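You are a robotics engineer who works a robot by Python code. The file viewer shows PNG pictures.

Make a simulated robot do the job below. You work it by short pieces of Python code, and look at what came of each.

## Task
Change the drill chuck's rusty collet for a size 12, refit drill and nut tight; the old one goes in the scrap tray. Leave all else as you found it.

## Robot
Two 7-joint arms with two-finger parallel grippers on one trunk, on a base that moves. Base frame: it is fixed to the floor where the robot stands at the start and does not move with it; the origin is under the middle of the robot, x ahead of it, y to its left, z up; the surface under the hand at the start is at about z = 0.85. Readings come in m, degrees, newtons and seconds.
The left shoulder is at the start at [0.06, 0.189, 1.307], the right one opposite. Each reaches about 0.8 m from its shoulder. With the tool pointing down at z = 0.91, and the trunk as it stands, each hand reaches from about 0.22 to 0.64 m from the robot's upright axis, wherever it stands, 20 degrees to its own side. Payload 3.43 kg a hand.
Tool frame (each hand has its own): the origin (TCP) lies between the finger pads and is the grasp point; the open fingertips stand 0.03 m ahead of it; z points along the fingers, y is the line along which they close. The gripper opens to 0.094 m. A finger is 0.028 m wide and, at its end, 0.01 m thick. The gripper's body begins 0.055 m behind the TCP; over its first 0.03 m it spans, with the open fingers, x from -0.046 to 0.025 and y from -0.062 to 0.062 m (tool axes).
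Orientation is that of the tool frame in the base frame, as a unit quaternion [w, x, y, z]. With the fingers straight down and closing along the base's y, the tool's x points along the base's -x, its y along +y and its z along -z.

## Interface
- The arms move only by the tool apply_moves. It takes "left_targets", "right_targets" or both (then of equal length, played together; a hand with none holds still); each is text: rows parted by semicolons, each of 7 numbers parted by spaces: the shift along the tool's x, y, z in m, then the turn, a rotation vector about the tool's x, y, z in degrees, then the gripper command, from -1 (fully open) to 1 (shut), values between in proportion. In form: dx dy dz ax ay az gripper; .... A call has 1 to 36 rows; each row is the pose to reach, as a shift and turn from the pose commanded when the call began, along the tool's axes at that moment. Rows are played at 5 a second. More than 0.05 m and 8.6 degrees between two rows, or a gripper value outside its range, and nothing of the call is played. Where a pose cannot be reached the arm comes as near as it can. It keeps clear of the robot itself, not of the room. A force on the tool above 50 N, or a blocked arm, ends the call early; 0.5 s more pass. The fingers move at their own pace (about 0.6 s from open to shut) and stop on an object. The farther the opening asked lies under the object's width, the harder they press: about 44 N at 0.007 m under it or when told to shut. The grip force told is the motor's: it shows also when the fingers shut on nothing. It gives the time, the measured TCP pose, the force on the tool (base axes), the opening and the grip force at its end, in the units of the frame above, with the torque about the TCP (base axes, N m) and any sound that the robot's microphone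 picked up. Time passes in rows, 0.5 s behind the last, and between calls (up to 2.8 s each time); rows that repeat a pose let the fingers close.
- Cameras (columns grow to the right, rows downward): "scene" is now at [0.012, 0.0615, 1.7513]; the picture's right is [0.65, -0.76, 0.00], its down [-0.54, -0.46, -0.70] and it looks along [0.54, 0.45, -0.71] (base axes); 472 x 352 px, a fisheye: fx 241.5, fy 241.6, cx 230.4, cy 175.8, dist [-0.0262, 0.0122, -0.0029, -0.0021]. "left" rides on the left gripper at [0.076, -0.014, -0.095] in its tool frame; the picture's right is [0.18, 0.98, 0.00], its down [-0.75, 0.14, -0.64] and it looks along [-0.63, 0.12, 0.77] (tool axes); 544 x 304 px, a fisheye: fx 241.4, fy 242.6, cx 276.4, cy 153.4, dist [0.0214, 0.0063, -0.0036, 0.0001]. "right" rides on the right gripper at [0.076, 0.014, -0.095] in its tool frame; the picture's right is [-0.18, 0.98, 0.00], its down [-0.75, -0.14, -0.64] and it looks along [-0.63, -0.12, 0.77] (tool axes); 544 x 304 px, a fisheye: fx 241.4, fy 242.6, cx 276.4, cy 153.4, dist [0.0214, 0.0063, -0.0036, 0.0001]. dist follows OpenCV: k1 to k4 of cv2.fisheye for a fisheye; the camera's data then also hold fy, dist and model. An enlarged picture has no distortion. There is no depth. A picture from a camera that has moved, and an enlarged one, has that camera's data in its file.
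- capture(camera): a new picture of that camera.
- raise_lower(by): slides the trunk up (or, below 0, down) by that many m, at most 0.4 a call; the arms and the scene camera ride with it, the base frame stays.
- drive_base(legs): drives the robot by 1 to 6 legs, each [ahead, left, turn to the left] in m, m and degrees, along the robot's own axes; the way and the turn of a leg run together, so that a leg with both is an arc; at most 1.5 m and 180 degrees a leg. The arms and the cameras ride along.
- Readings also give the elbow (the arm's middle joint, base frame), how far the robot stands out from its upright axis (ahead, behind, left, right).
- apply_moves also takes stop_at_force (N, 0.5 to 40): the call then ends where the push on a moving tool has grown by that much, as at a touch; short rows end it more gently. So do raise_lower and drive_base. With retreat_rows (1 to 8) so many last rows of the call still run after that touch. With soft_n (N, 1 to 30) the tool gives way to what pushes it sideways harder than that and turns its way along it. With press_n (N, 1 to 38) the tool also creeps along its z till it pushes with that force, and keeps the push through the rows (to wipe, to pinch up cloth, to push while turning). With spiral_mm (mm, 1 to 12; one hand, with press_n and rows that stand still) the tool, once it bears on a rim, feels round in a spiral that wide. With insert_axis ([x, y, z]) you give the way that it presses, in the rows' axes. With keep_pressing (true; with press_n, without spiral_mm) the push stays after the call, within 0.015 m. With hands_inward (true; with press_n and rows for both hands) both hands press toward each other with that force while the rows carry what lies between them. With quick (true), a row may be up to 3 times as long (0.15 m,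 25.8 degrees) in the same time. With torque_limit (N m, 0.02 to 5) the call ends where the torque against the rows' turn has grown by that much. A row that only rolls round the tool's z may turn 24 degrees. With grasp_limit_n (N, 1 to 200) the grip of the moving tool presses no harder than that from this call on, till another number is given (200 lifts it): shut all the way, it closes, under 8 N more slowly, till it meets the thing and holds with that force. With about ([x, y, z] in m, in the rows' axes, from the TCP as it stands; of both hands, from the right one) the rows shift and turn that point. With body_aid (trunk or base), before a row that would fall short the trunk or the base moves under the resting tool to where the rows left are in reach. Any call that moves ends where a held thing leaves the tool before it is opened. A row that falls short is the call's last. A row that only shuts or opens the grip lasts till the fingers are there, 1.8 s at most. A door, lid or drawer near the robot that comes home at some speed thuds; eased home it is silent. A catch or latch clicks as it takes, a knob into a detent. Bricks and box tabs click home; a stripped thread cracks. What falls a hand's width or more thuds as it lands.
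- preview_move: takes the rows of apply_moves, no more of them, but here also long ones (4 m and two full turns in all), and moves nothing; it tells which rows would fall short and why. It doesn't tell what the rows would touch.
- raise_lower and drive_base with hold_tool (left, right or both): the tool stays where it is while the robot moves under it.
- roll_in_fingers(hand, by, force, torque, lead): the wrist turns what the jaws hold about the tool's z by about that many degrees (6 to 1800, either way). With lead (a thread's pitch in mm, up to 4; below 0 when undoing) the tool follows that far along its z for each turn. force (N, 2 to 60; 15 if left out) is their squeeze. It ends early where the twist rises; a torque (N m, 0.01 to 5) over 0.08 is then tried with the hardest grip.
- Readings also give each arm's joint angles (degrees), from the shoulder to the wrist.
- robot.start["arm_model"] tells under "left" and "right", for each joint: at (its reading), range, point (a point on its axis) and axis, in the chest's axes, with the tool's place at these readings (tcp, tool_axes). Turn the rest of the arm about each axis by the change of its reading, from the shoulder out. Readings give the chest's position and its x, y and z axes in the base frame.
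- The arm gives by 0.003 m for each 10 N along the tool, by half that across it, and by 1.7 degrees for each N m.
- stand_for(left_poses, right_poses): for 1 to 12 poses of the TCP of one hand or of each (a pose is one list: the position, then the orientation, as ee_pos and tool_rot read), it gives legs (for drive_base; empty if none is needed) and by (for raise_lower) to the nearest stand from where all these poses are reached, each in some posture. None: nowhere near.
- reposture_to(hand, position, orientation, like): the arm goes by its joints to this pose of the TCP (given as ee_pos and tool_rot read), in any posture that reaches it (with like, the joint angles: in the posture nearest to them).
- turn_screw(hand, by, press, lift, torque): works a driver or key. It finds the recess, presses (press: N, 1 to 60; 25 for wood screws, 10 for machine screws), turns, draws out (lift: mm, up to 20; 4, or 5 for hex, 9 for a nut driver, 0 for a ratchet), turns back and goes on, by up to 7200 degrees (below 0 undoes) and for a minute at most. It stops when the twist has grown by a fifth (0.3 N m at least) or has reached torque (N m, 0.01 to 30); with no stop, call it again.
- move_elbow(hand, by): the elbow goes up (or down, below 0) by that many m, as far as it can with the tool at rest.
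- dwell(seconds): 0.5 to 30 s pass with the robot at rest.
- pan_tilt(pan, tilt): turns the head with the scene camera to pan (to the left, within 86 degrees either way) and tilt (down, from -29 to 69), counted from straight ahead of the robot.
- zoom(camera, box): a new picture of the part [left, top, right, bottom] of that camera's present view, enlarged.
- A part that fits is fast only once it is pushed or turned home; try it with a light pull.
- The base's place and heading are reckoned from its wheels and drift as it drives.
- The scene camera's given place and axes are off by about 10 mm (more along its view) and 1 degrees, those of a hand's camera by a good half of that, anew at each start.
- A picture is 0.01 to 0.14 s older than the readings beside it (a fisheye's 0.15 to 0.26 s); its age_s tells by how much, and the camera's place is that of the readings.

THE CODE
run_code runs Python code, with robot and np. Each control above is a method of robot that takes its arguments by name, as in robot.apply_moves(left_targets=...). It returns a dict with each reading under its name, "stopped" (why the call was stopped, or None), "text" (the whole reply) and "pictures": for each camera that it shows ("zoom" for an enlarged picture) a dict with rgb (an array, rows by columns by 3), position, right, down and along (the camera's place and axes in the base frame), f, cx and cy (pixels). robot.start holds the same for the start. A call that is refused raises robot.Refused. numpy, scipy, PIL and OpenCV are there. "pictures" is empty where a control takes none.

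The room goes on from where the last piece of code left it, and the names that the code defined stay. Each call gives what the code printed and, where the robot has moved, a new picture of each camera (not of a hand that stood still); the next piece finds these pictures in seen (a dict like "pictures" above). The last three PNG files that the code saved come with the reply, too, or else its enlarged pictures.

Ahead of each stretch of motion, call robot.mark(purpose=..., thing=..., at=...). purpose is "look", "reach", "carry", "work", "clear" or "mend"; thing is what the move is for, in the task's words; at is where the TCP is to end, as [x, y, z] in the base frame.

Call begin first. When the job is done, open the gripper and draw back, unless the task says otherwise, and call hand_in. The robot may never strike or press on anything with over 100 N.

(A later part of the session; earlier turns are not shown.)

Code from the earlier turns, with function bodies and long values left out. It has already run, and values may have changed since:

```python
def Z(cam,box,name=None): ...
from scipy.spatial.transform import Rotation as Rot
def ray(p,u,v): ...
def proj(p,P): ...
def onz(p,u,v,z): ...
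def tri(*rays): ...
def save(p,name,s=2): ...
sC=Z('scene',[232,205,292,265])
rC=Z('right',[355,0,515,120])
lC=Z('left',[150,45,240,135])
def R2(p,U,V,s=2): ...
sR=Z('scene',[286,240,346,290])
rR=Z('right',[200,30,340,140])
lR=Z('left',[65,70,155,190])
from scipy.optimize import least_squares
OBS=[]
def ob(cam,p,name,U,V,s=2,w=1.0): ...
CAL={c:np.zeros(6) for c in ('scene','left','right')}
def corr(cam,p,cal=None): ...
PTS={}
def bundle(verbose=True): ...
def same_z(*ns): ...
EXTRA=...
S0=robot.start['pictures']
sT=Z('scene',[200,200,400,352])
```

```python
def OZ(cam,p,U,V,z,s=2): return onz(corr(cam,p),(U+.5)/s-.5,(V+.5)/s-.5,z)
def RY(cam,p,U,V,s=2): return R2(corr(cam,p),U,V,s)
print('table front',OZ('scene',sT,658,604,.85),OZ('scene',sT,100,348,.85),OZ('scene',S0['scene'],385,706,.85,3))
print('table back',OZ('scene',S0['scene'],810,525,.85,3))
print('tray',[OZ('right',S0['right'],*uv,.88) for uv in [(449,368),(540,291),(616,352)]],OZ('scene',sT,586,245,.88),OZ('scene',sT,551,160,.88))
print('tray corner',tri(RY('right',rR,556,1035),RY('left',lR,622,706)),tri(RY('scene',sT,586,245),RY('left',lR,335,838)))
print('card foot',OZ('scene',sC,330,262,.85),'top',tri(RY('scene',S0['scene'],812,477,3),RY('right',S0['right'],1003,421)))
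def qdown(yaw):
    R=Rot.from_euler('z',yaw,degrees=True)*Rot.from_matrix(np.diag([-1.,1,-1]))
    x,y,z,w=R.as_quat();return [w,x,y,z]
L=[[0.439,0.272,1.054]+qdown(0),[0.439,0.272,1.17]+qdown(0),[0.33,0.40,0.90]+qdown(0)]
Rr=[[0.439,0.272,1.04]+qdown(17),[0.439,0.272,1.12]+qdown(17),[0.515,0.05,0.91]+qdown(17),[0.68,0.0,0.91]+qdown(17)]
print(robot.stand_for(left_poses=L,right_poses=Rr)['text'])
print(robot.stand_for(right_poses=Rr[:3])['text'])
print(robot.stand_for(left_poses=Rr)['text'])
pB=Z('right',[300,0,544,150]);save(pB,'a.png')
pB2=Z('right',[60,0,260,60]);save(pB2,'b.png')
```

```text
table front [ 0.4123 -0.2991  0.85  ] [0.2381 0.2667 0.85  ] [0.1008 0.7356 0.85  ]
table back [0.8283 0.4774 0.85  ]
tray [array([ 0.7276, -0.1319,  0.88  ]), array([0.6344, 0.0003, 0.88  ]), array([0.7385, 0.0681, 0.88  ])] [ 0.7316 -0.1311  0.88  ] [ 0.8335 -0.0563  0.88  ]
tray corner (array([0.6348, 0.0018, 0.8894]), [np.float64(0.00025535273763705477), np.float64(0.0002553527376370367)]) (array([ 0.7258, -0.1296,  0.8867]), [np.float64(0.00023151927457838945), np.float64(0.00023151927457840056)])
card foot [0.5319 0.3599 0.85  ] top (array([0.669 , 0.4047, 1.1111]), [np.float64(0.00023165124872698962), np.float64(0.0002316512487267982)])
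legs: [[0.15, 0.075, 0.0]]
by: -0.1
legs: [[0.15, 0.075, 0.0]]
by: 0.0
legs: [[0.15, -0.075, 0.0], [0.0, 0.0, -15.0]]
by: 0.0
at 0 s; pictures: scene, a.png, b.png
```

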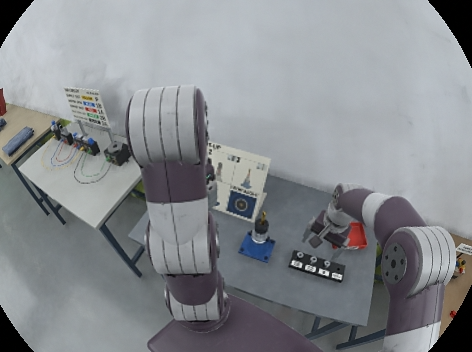

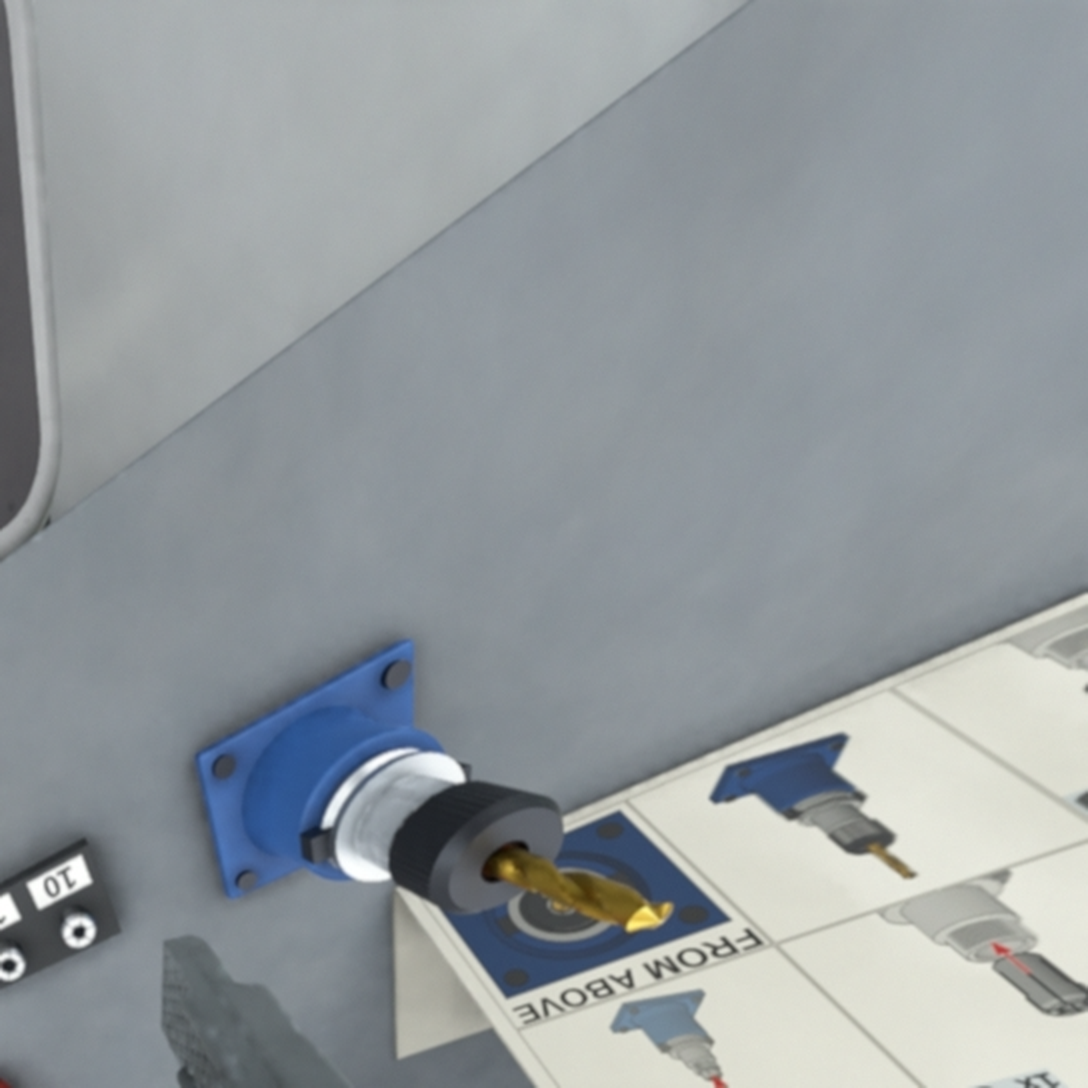

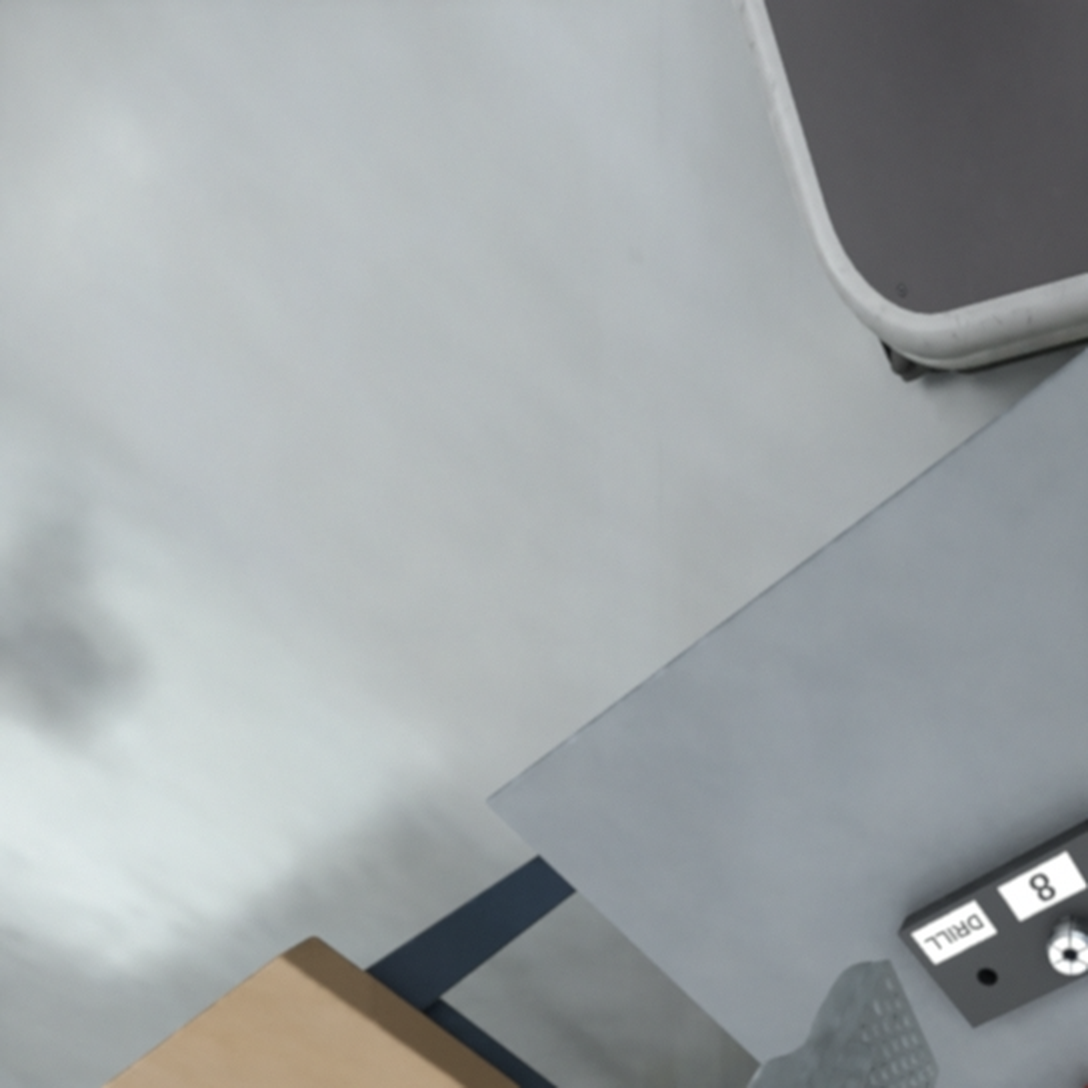

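```python
pB=Z('left',[40,0,280,100]);save(pB,'a.png')
pB2=Z('right',[420,0,544,210]);save(pB2,'b.png')
```

```text
at 0 s; pictures: a.png, b.png
```

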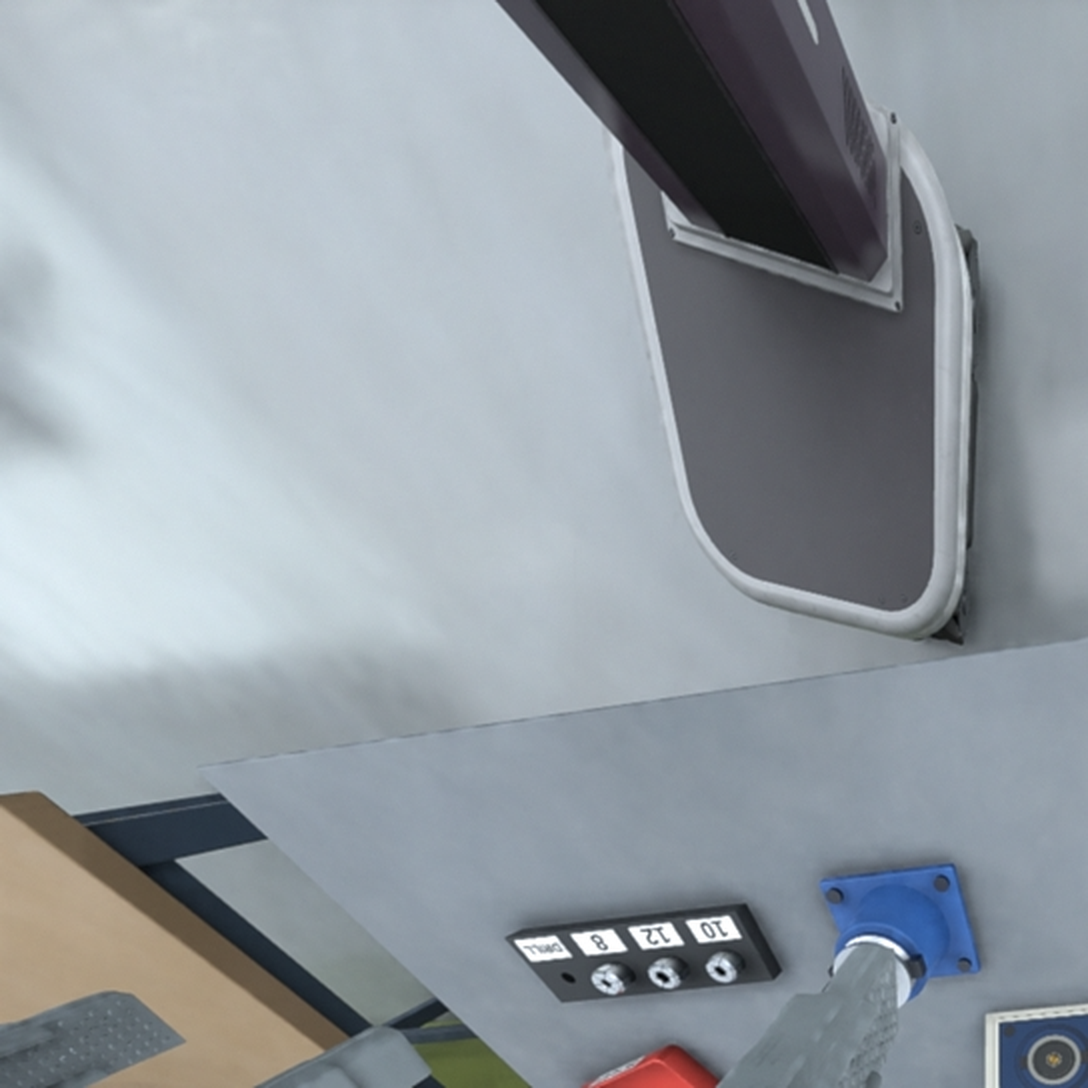

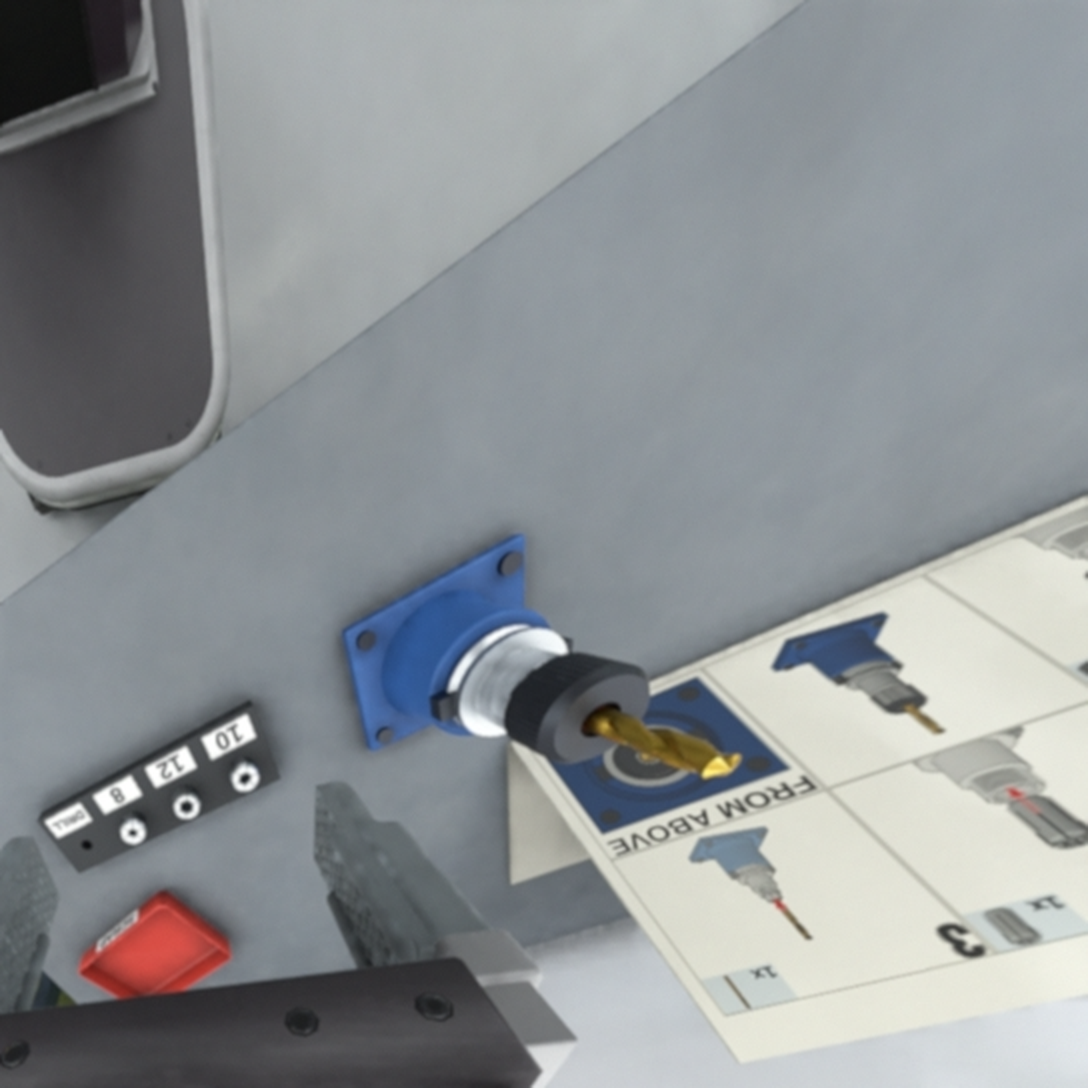

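```python
robot.mark(purpose="reach",thing="chuck nut",at=[0.47,0.26,1.173])
a=np.radians(8.5);uv=np.array([0.115,0.06])
al=np.array([[np.cos(a),-np.sin(a)],[np.sin(a),np.cos(a)]])@uv
r=robot.drive_base(legs=[[float(al[0]),float(al[1]),17.0]])
print(r['text'])
robot.mark(purpose="look",thing="drill chuck",at=list(map(float,r['right_ee_pos'])))
r=robot.pan_tilt(pan=3,tilt=58)
print(r['text'])
```

```text
t: 2.0
left_ee_pos: [0.2415, 0.5731, 1.2482]
left_tool_rot: [-0.001, -0.151, 0.989, -0.001]
left_wrist_force: [0.2, -0.4, 0.6]
left_moment: [0.03, 0.0, 0.0]
left_grip_width: 0.0942
left_grip_force: 0.0
left_joint angles: [45.2, 11.8, -1.4, 122.3, 0.0, 47.3, -45.2]
left_elbow: [0.1406, 0.3745, 1.6096]
right_ee_pos: [0.4682, 0.2658, 1.1732]
right_tool_rot: [-0.001, -0.15, 0.989, -0.002]
right_wrist_force: [-0.6, -0.3, 0.2]
right_moment: [0.02, 0.01, 0.01]
right_grip_width: 0.0941
right_grip_force: 0.1
right_joint angles: [-34.8, 16.6, 37.0, 76.0, 0.0, 50.5, 34.8]
right_elbow: [0.3235, 0.0783, 1.5265]
trunk travel left (down, up): [-0.879, 0.111]
robot x, y, heading: [0.0915, 0.0938, 17.1]
stands out: [0.464, 0.258, 0.478, 0.278]
chest position: [0.0926, 0.0946, 1.305]
chest axes: [[0.955, 0.2966, -0.0014], [-0.2966, 0.955, -0.0018], [0.0008, 0.0022, 1.0]]
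head pan, tilt: [40.2, 45.1]
t: 3.4
left_ee_pos: [0.2401, 0.572, 1.248]
left_tool_rot: [-0.001, -0.149, 0.989, -0.001]
left_wrist_force: [-0.5, 0.3, 0.0]
left_moment: [-0.01, -0.01, 0.02]
left_grip_width: 0.0942
left_grip_force: 0.0
left_joint angles: [45.2, 11.9, -1.4, 122.2, 0.0, 47.3, -45.2]
left_elbow: [0.1379, 0.3744, 1.6129]
right_ee_pos: [0.468, 0.2643, 1.1745]
right_tool_rot: [-0.001, -0.15, 0.989, -0.002]
right_wrist_force: [0.4, 0.4, -1.0]
right_moment: [0.02, 0.0, 0.01]
right_grip_width: 0.0941
right_grip_force: 0.1
right_joint angles: [-34.8, 16.7, 36.9, 75.9, 0.0, 50.5, 34.8]
right_elbow: [0.3235, 0.0783, 1.5265]
trunk travel left (down, up): [-0.879, 0.111]
robot x, y, heading: [0.0914, 0.0937, 17.1]
stands out: [0.464, 0.258, 0.478, 0.279]
chest position: [0.0932, 0.0929, 1.3058]
chest axes: [[0.955, 0.2966, -0.001], [-0.2966, 0.955, -0.0011], [0.0006, 0.0014, 1.0]]
head pan, tilt: [3.1, 57.9]
at 3 s; pictures: scene, right, left
```

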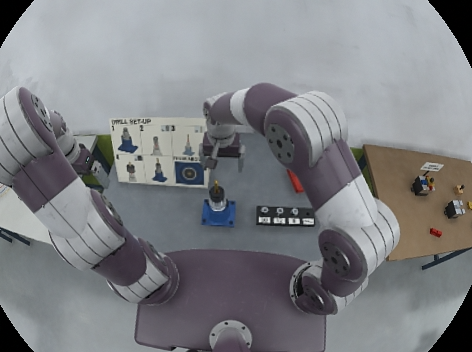

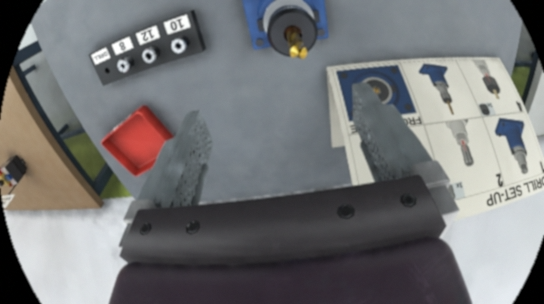

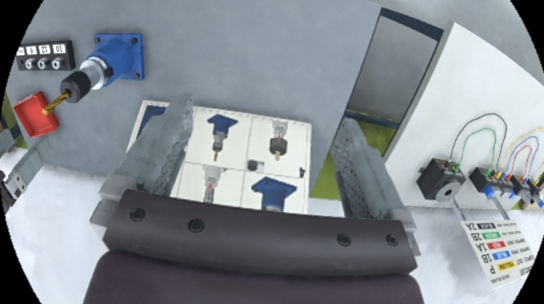

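```python
p=Z('scene',[105,105,215,195]);save(p,'a.png')
sC2=Z('scene',[188,172,248,232]); save(sC2,'b.png')
rC2=Z('right',[240,0,335,70]); save(rC2,'c.png')
```

```text
at 3 s; pictures: a.png, b.png, c.png
```

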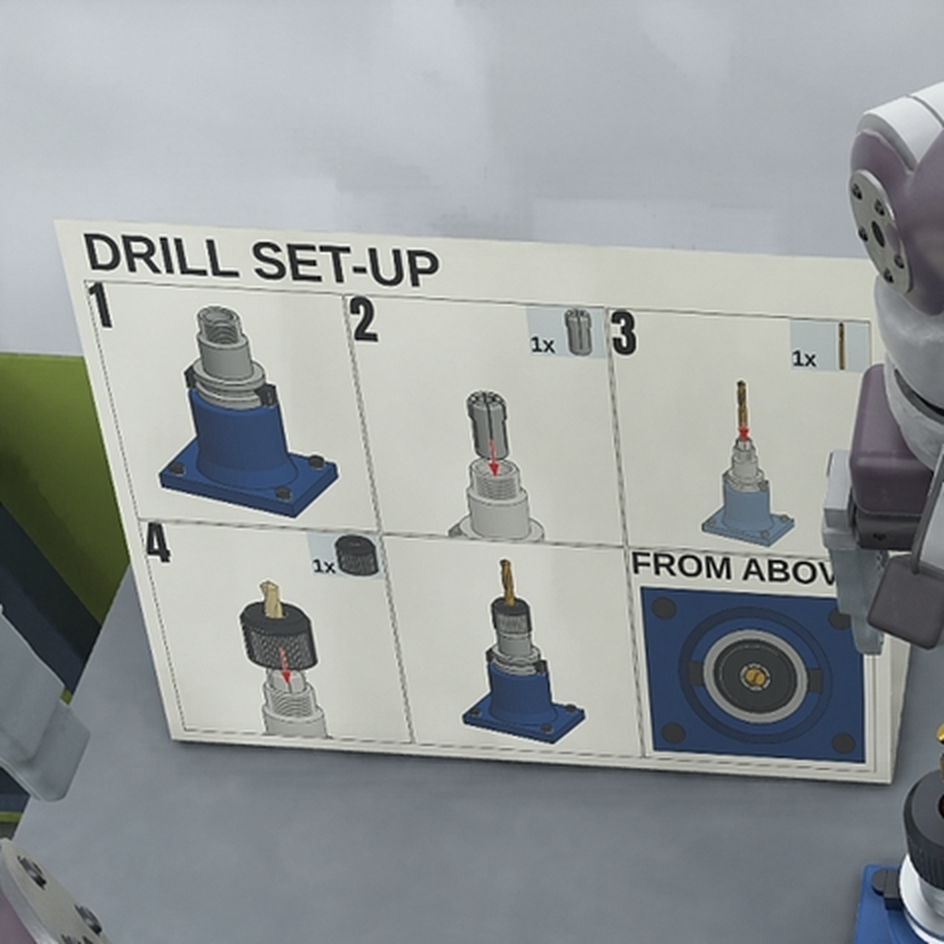

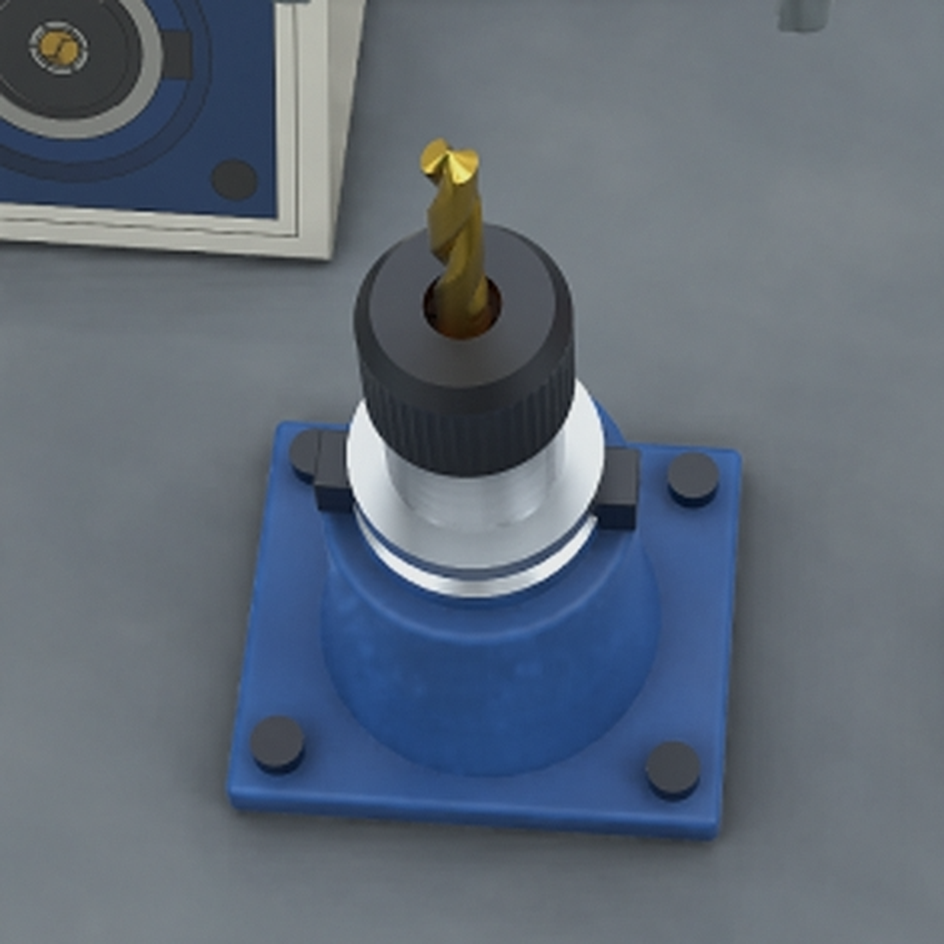

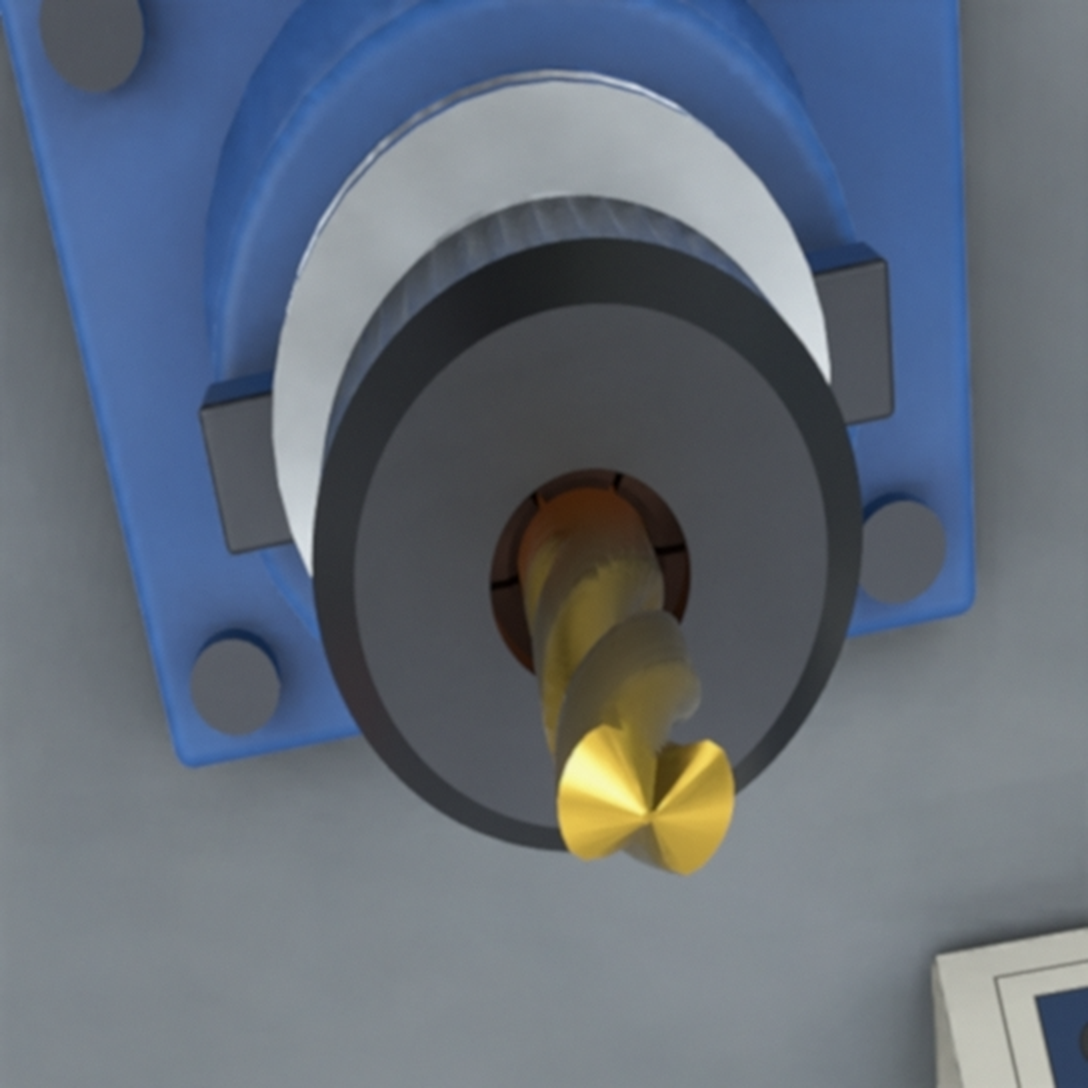

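```python
lC2=Z('left',[50,30,145,110]); save(lC2,'a.png')
sR2=Z('scene',[252,185,320,245]); save(sR2,'b.png')
rR2=Z('right',[90,10,205,85]); save(rR2,'c.png')
```

```text
at 3 s; pictures: a.png, b.png, c.png
```

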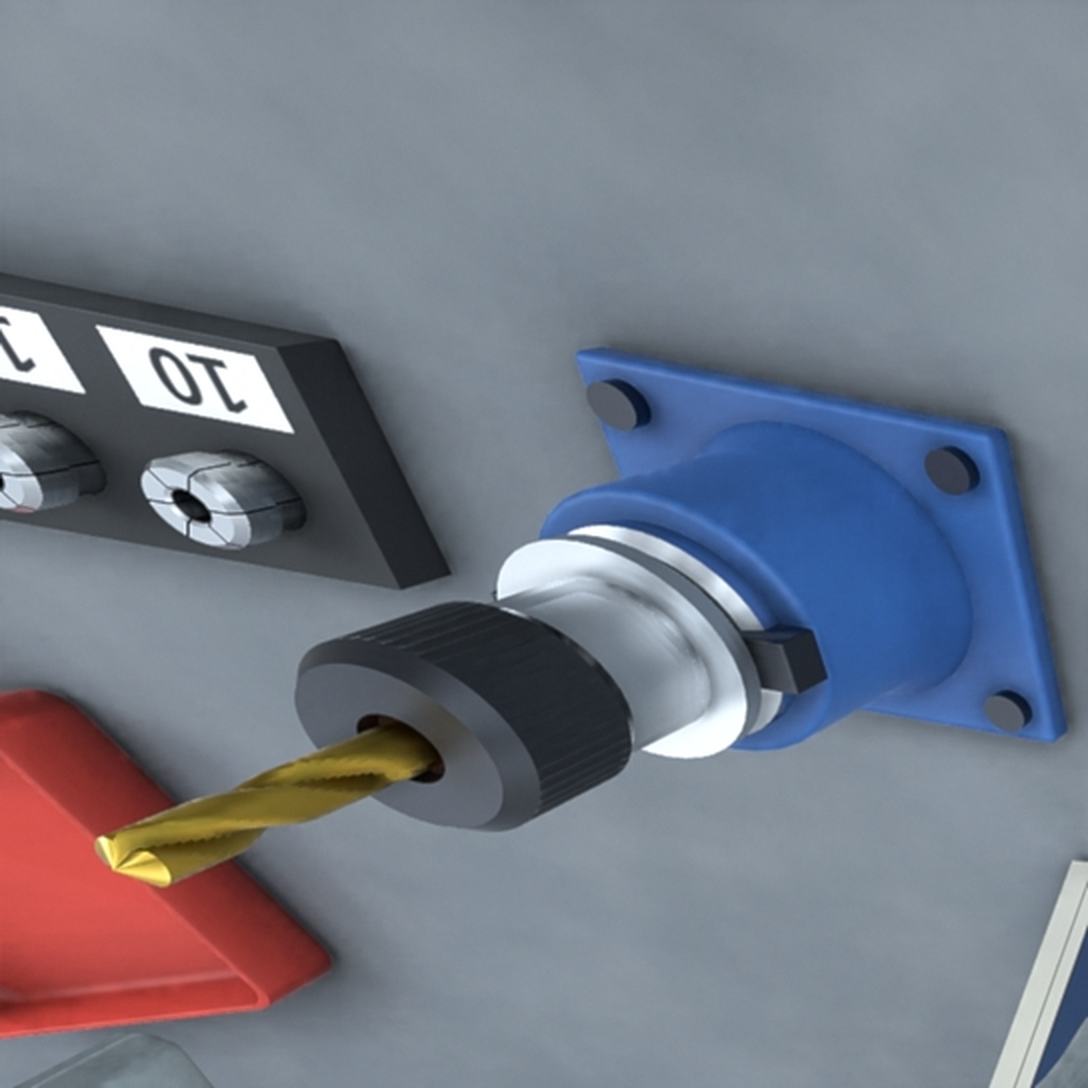

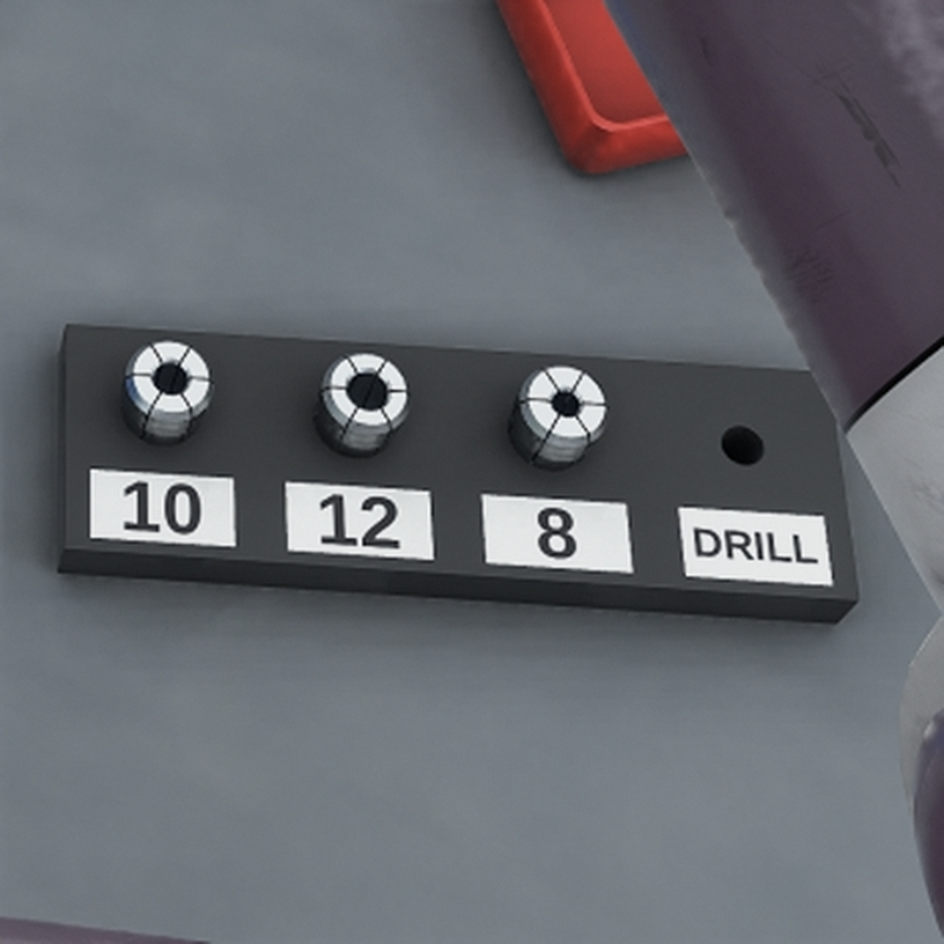

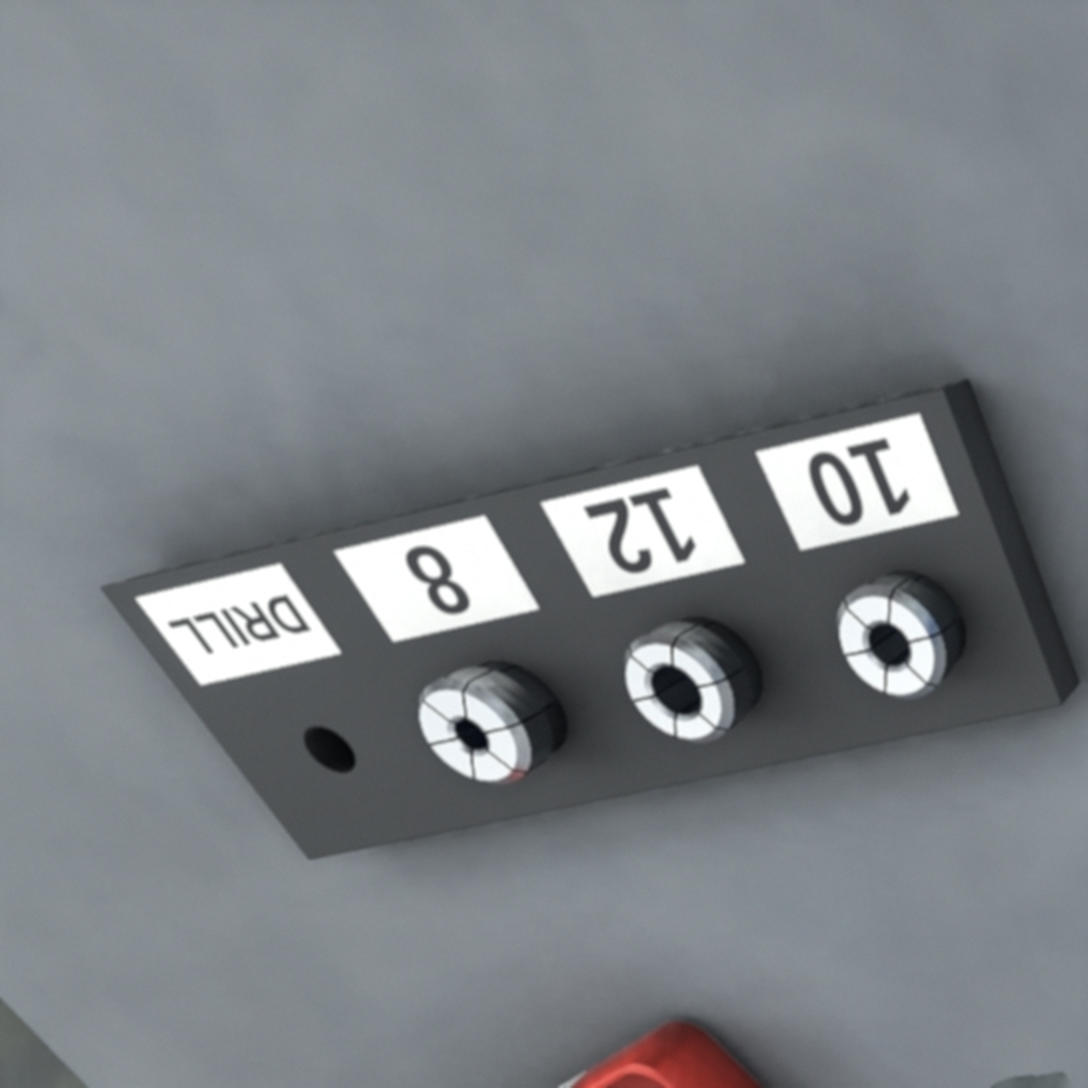

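```python
for p in (rC,rC2,rR2,seen['right'],lC,lC2,seen['left'],sC,sC2): print(p['position'],p['along'],p['right'])
N0=len(OBS)
for n,uv in dict(NL=(277,740),NR=(673,766),FR=(693,475),tip=(448,154),nut=(463,305),card=(330,260)).items(): ob('scene',sC2,n,*uv)
for n,uv in dict(FR=(235,686),FL=(900,552),tip=(648,816),nut=(590,574)).items(): ob('right',rC2,n,*uv)
for n,uv in dict(NR=(611,404),NL=(946,472),FL=(1005,711),tip=(110,868),nut=(401,748),c10=(191,505),kFL=(399,588),kNL=(276,346),l10a=(252,355),l10b=(294,433)).items(): ob('left',lC2,n,*uv)
for n,uv in dict(c10=(170,378),c12=(366,391),c8=(565,403),hole=(743,445),kFL=(66,324),kNR=(858,600),kNL=(63,548),l10a=(90,538),l10b=(91,469),lDa=(833,585),lDb=(824,516)).items(): ob('scene',sR2,n,*uv)
for n,uv in dict(c10=(887,646),c12=(676,690),c8=(471,735),hole=(330,749),kFL=(1061,703),kFR=(310,859),kNR=(101,585),kNL=(944,386),l10a=(920,412),l10b=(959,514),lDa=(135,596),lDb=(202,686)).items(): ob('right',rR2,n,*uv)
OBS[:]=[o for o in OBS if o[2]!='card']
VIEW={}
DR=np.zeros(3)
def key(o): return (o[0],)+tuple(np.round(o[1]['position'],4))
def bundle(verbose=True,sp_=0.0004,sr_=0.06):
    names=sorted({o[2] for o in OBS})
    for n in names:
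        if n not in PTS:
            rs=[ray(corr(o[0],o[1]),o[3],o[4]) for o in OBS if o[2]==n]
            if len(rs)>1: PTS[n]=tri(*rs)[0]
            else:
                o,d=rs[0];PTS[n]=o+d*0.2
    cams=['scene','left','right'];keys=sorted({key(o) for o in OBS})
    nP=len(names);nV=len(keys)
    ci=np.array([cams.index(o[0]) for o in OBS]);pi=np.array([names.index(o[2]) for o in OBS]);vi=np.array([keys.index(key(o)) for o in OBS])
    old=np.arange(len(OBS))<N0
    Ms=[];ds=[];ps=[]
    for cam,p,n,u,v,w in OBS:
        M=np.array([p['right'],p['down'],p['along']],float).T;U_,_,Vt=np.linalg.svd(M);M=U_@Vt
        Ms.append(M);ds.append(M.T@ray(p,u,v)[1]);ps.append(p['position'])
    Ms=np.array(Ms);ds=np.array(ds);ps=np.array(ps);ws=np.array([o[5] for o in OBS])
    x0=np.concatenate([CAL[c] for c in cams]+[PTS[n] for n in names]+[DR,np.zeros(6*nV)])
    def un(x): return x[:18].reshape(3,6),x[18:18+3*nP].reshape(-1,3),x[18+3*nP:21+3*nP],x[21+3*nP:].reshape(-1,6)
    c0=np.array([0.09,0.09,0])
    def res(x):
        cal,P,dr,V=un(x)
        c=cal[ci]+V[vi]
        o=ps+np.einsum('nij,nj->ni',Ms,c[:,:3]);d=np.einsum('nij,nj->ni',Ms,Rot.from_rotvec(c[:,3:]).apply(ds))
        Q=P[pi].copy();Q[old]=Rot.from_euler('z',dr[2]).apply(Q[old]-c0)+c0+np.array([dr[0],dr[1],0])
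        e=Q-o;L=np.linalg.norm(e,axis=1)
        r=[(np.cross(e,d)*(ws/np.hypot(0.0001,L*0.0005))[:,None]).ravel()]
        for i,cn in enumerate(cams):
            s=1 if cn=='scene' else .55
            r+=[cal[i,:3]/(np.array([.006,.006,.010])*s),cal[i,3:]/np.radians(.6*s)]
        r+=[dr/np.array([.004,.004,.006]),(V[:,:3]/sp_).ravel(),(V[:,3:]/np.radians(sr_)).ravel()]
        Pd=dict(zip(names,P));Pd['_cal']=dict(zip(cams,cal))
        r+=[np.atleast_1d(f(Pd)) for f in EXTRA]
        return np.concatenate(r)
    s=least_squares(res,x0,x_scale=0.01)
    cal,P,dr,V=un(s.x);CAL.update(dict(zip(cams,cal)));PTS.update(dict(zip(names,P)));DR[:]=dr
    sd=np.sqrt(np.diag(np.linalg.pinv(s.jac.T@s.jac)));sc,sp,_,_=un(sd)
    print('cost',round(s.cost,1),'drift',dr)
    for i,c in enumerate(cams): print(c,(cal[i,:3]*1000).round(1),np.degrees(cal[i,3:]).round(2),'+-',(sc[i,:3]*1000).round(1),np.degrees(sc[i,3:]).round(2))
    for i,n in enumerate(names):
        if verbose is True or n in verbose: print(n,P[i],'+-',(sp[i]*1000).round(1))
    for i,o in enumerate(OBS):
        e=np.linalg.norm(s.fun[3*i:3*i+3])
        if e>2.5: print('  big',i,o[0],o[2],round(e,1))
bundle()
```

```text
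[0.3339 0.0693 1.2687] [ 0.6307 -0.1187 -0.7669] [ 0.1842  0.9829 -0.0007]
[0.3907 0.2552 1.267 ] [ 0.6361  0.0727 -0.7681] [-0.1154  0.9933 -0.0015]
[0.3907 0.2552 1.267 ] [ 0.6361  0.0727 -0.7681] [-0.1154  0.9933 -0.0015]
[0.3907 0.2552 1.267 ] [ 0.6361  0.0727 -0.7681] [-0.1154  0.9933 -0.0015]
[0.2105 0.4009 1.3407] [ 0.6292  0.1179 -0.7683] [-0.1836  0.983   0.0005]
[0.1739 0.5352 1.3416] [ 0.5654  0.2994 -0.7685] [-0.4685  0.8834 -0.0005]
[0.1739 0.5352 1.3416] [ 0.5654  0.2994 -0.7685] [-0.4685  0.8834 -0.0005]
[0.012  0.0615 1.7513] [ 0.5381  0.4542 -0.71  ] [ 0.6452 -0.764   0.0003]
[0.1086 0.1021 1.7325] [ 0.4978  0.1835 -0.8477] [ 0.3475 -0.9377  0.0011]
cost 79.5 drift [ 0.0007 -0.0001 -0.0005]
scene [ -0.9   2.6 -10.6] [-0.26 -0.05 -0.41] +- [2.3 2.5 3.2] [0.12 0.16 0.15]
left [ 4.2 -3.5 -4.4] [0.12 0.27 0.27] +- [2.3 2.1 3.3] [0.09 0.14 0.15]
right [-3.6  1.3 -1.5] [-0.08 -0.    0.35] +- [1.9 2.3 3.8] [0.08 0.14 0.15]
FL [0.4628 0.3346 0.8653] +- [3.5 2.1 5.4]
FR [0.4929 0.2351 0.8653] +- [3.7 2.1 5.4]
NL [0.3827 0.3103 0.8654] +- [3.  1.9 5.4]
NR [0.4129 0.211  0.8656] +- [3.2 1.9 5.4]
c10 [0.498  0.1031 0.8905] +- [3.7 2.3 5.2]
c12 [0.515  0.0459 0.8905] +- [3.9 2.6 5.2]
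c8 [ 0.5325 -0.0115  0.8905] +- [4.  2.9 5.2]
hole [ 0.5497 -0.0689  0.8676] +- [4.2 3.2 5.4]
kFL [0.5144 0.1395 0.8676] +- [3.9 2.2 5.4]
kFR [ 0.5838 -0.0891  0.8675] +- [4.4 3.4 5.4]
kNL [0.4434 0.1181 0.8675] +- [3.4 2.2 5.4]
kNR [ 0.5125 -0.1106  0.8675] +- [4.  3.4 5.4]
l10a [0.4494 0.1116 0.8677] +- [3.4 2.2 5.4]
l10b [0.4707 0.118  0.8677] +- [3.6 2.2 5.4]
lDa [ 0.5145 -0.103   0.8676] +- [4.  3.4 5.4]
lDb [ 0.536  -0.0964  0.8676] +- [4.1 3.4 5.4]
nut [0.4377 0.2729 1.0364] +- [3.3 1.9 4.3]
tip [0.4382 0.2727 1.1022] +- [3.3 1.9 3.9]
  big 5 right NL 2.6
  big 7 right FR 2.5
  big 8 right tip 2.7
  big 9 right nut 3.5
  big 57 right nut 2.5
  big 61 left tip 2.8
  big 62 left nut 3.1
at 3 s; pictures: none, as the robot has not moved
```

```python
fRa=Z('right',[160,100,230,170]); save(fRa,'a.png')
fRb=Z('right',[335,72,405,142]); save(fRb,'b.png')
print(proj(seen['left'],[0.468,0.264,1.16]))
lH=Z('left',[0,110,80,200]); save(lH,'c.png')
```

```text
[ 20.5213 143.6454]
at 3 s; pictures: a.png, b.png, c.png
```

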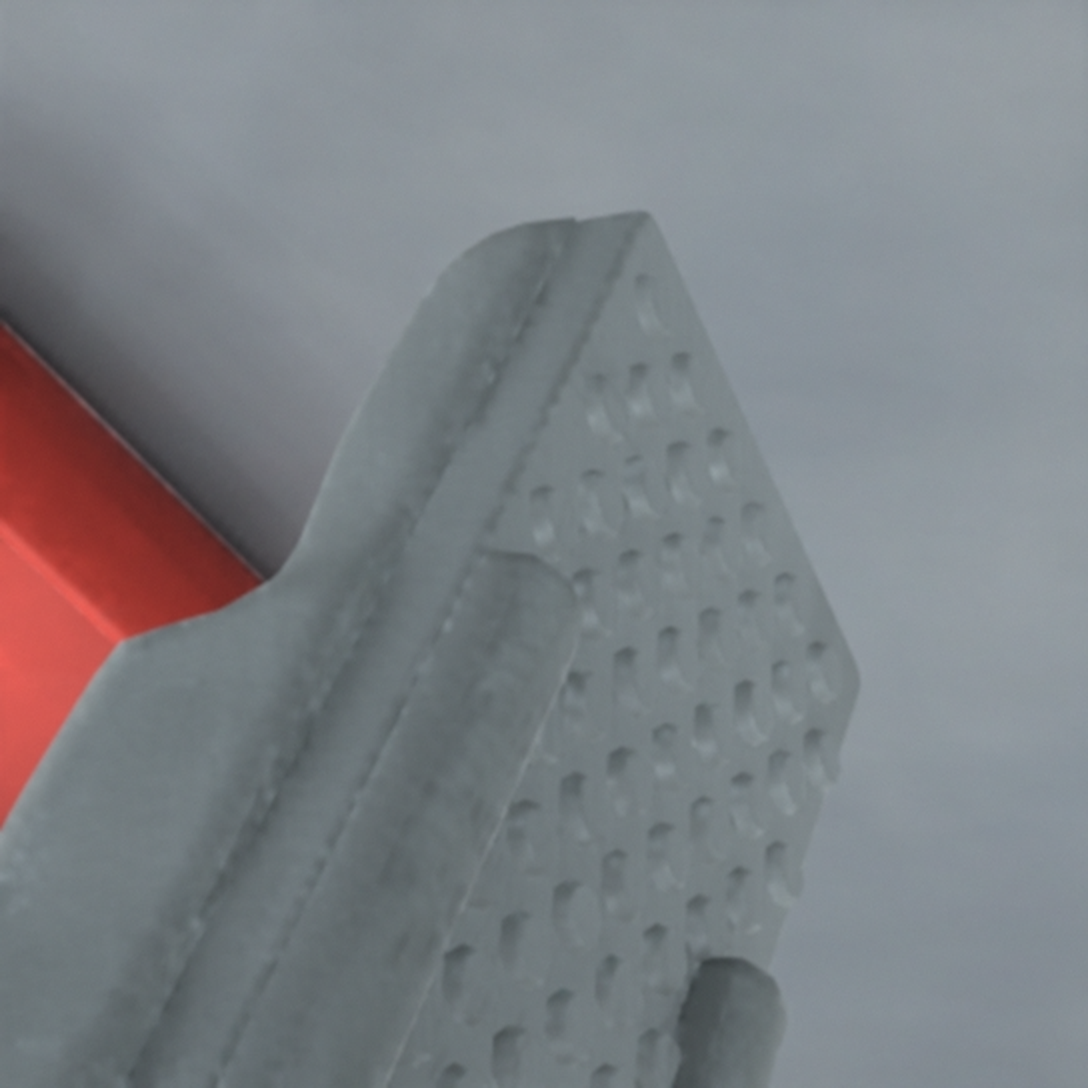

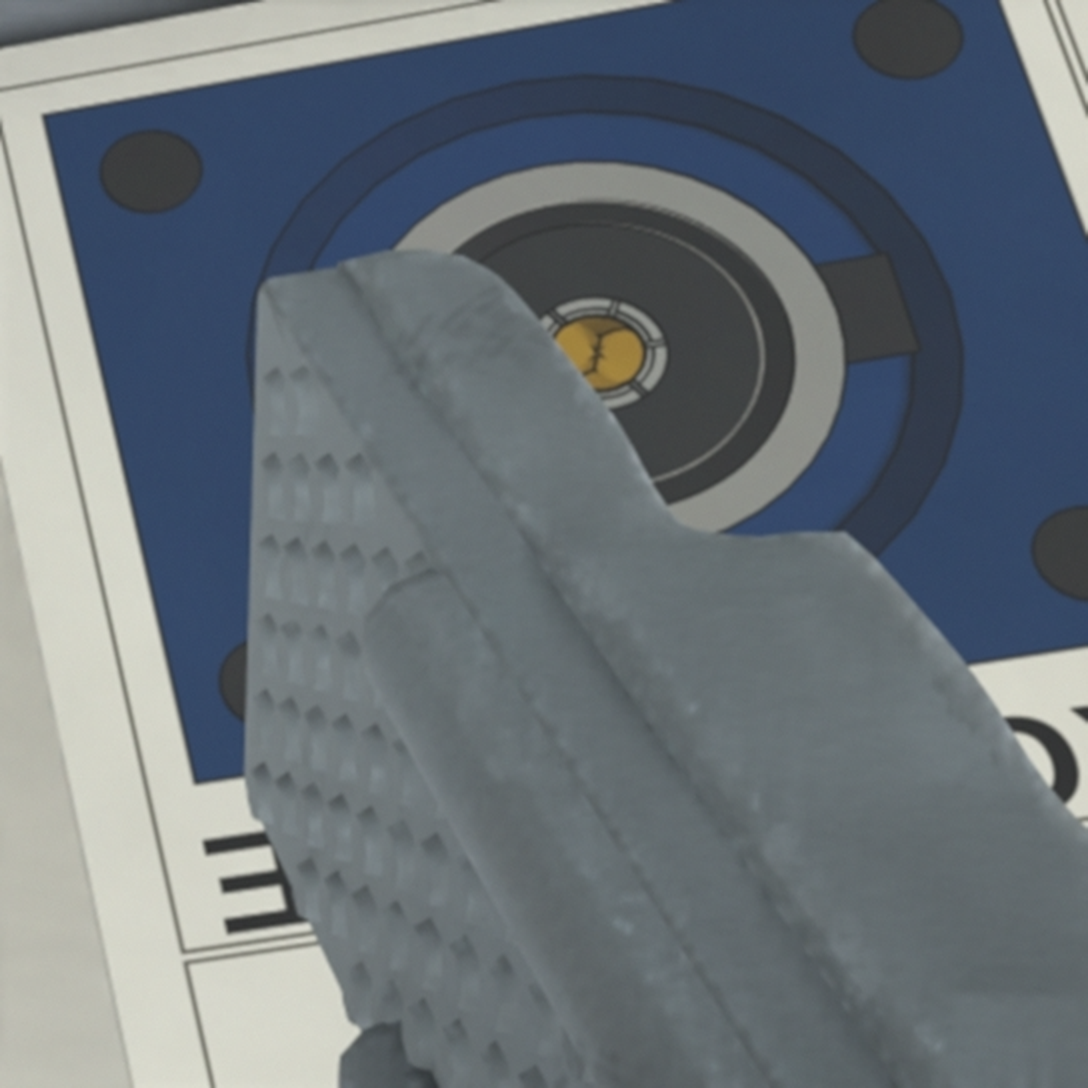

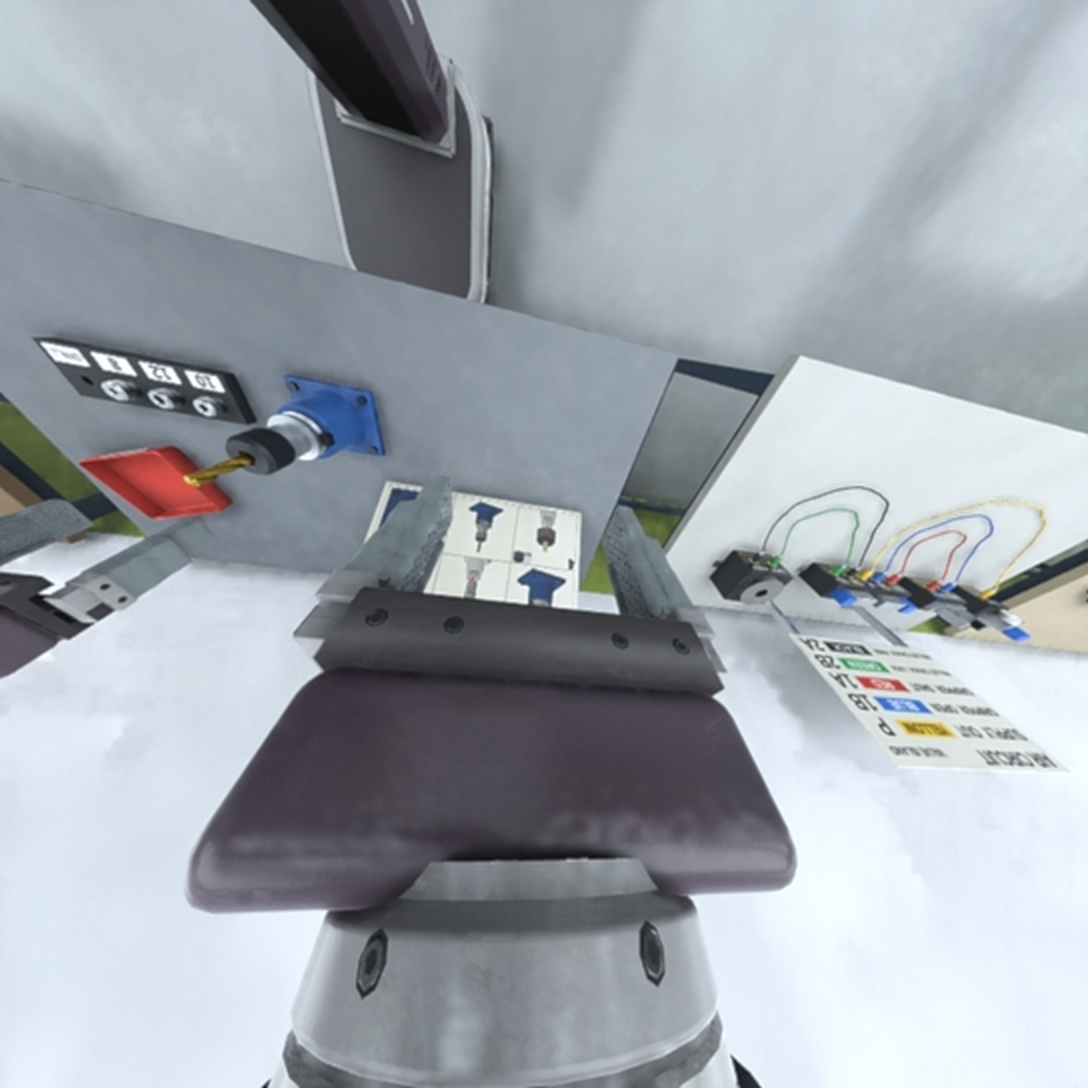

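```python
MOUNT={'right':(np.array([0.076,0.014,-0.095]),np.array([[-0.1835,0.983,0],[-0.7545,-0.1408,-0.641],[-0.630,-0.1178,0.7676]]).T),
       'left':(np.array([0.076,-0.014,-0.095]),np.array([[0.1835,0.983,0],[-0.7545,0.1408,-0.641],[-0.630,0.1178,0.7676]]).T)}
def toolpic(cam,p):
    q={k:v for k,v in p.items()};q['position']=MOUNT[cam][0];q['right'],q['down'],q['along']=MOUNT[cam][1].T;return q
for p,uv in [(fRa,(648,210)),(fRa,(862,682)),(fRb,(259,281)),(fRb,(244,790))]:
    q=toolpic('right',p)
    print(onz(q,(uv[0]+.5)/2-.5,(uv[1]+.5)/2-.5,0.03),OZ('right',q,*uv,0.03))
fLa=Z('left',[145,80,215,150]); save(fLa,'a.png')
fLb=Z('left',[315,105,385,175]); save(fLb,'b.png')
sH=Z('scene',[192,125,252,185]); save(sH,'c.png')
```

```text
[ 0.0156 -0.0446  0.03  ] [ 0.0153 -0.0489  0.03  ]
[-0.0106 -0.0445  0.03  ] [-0.0113 -0.0489  0.03  ]
[0.0159 0.0469 0.03  ] [0.0151 0.0441 0.03  ]
[-0.0103  0.0468  0.03  ] [-0.0116  0.044   0.03  ]
at 3 s; pictures: a.png, b.png, c.png
```

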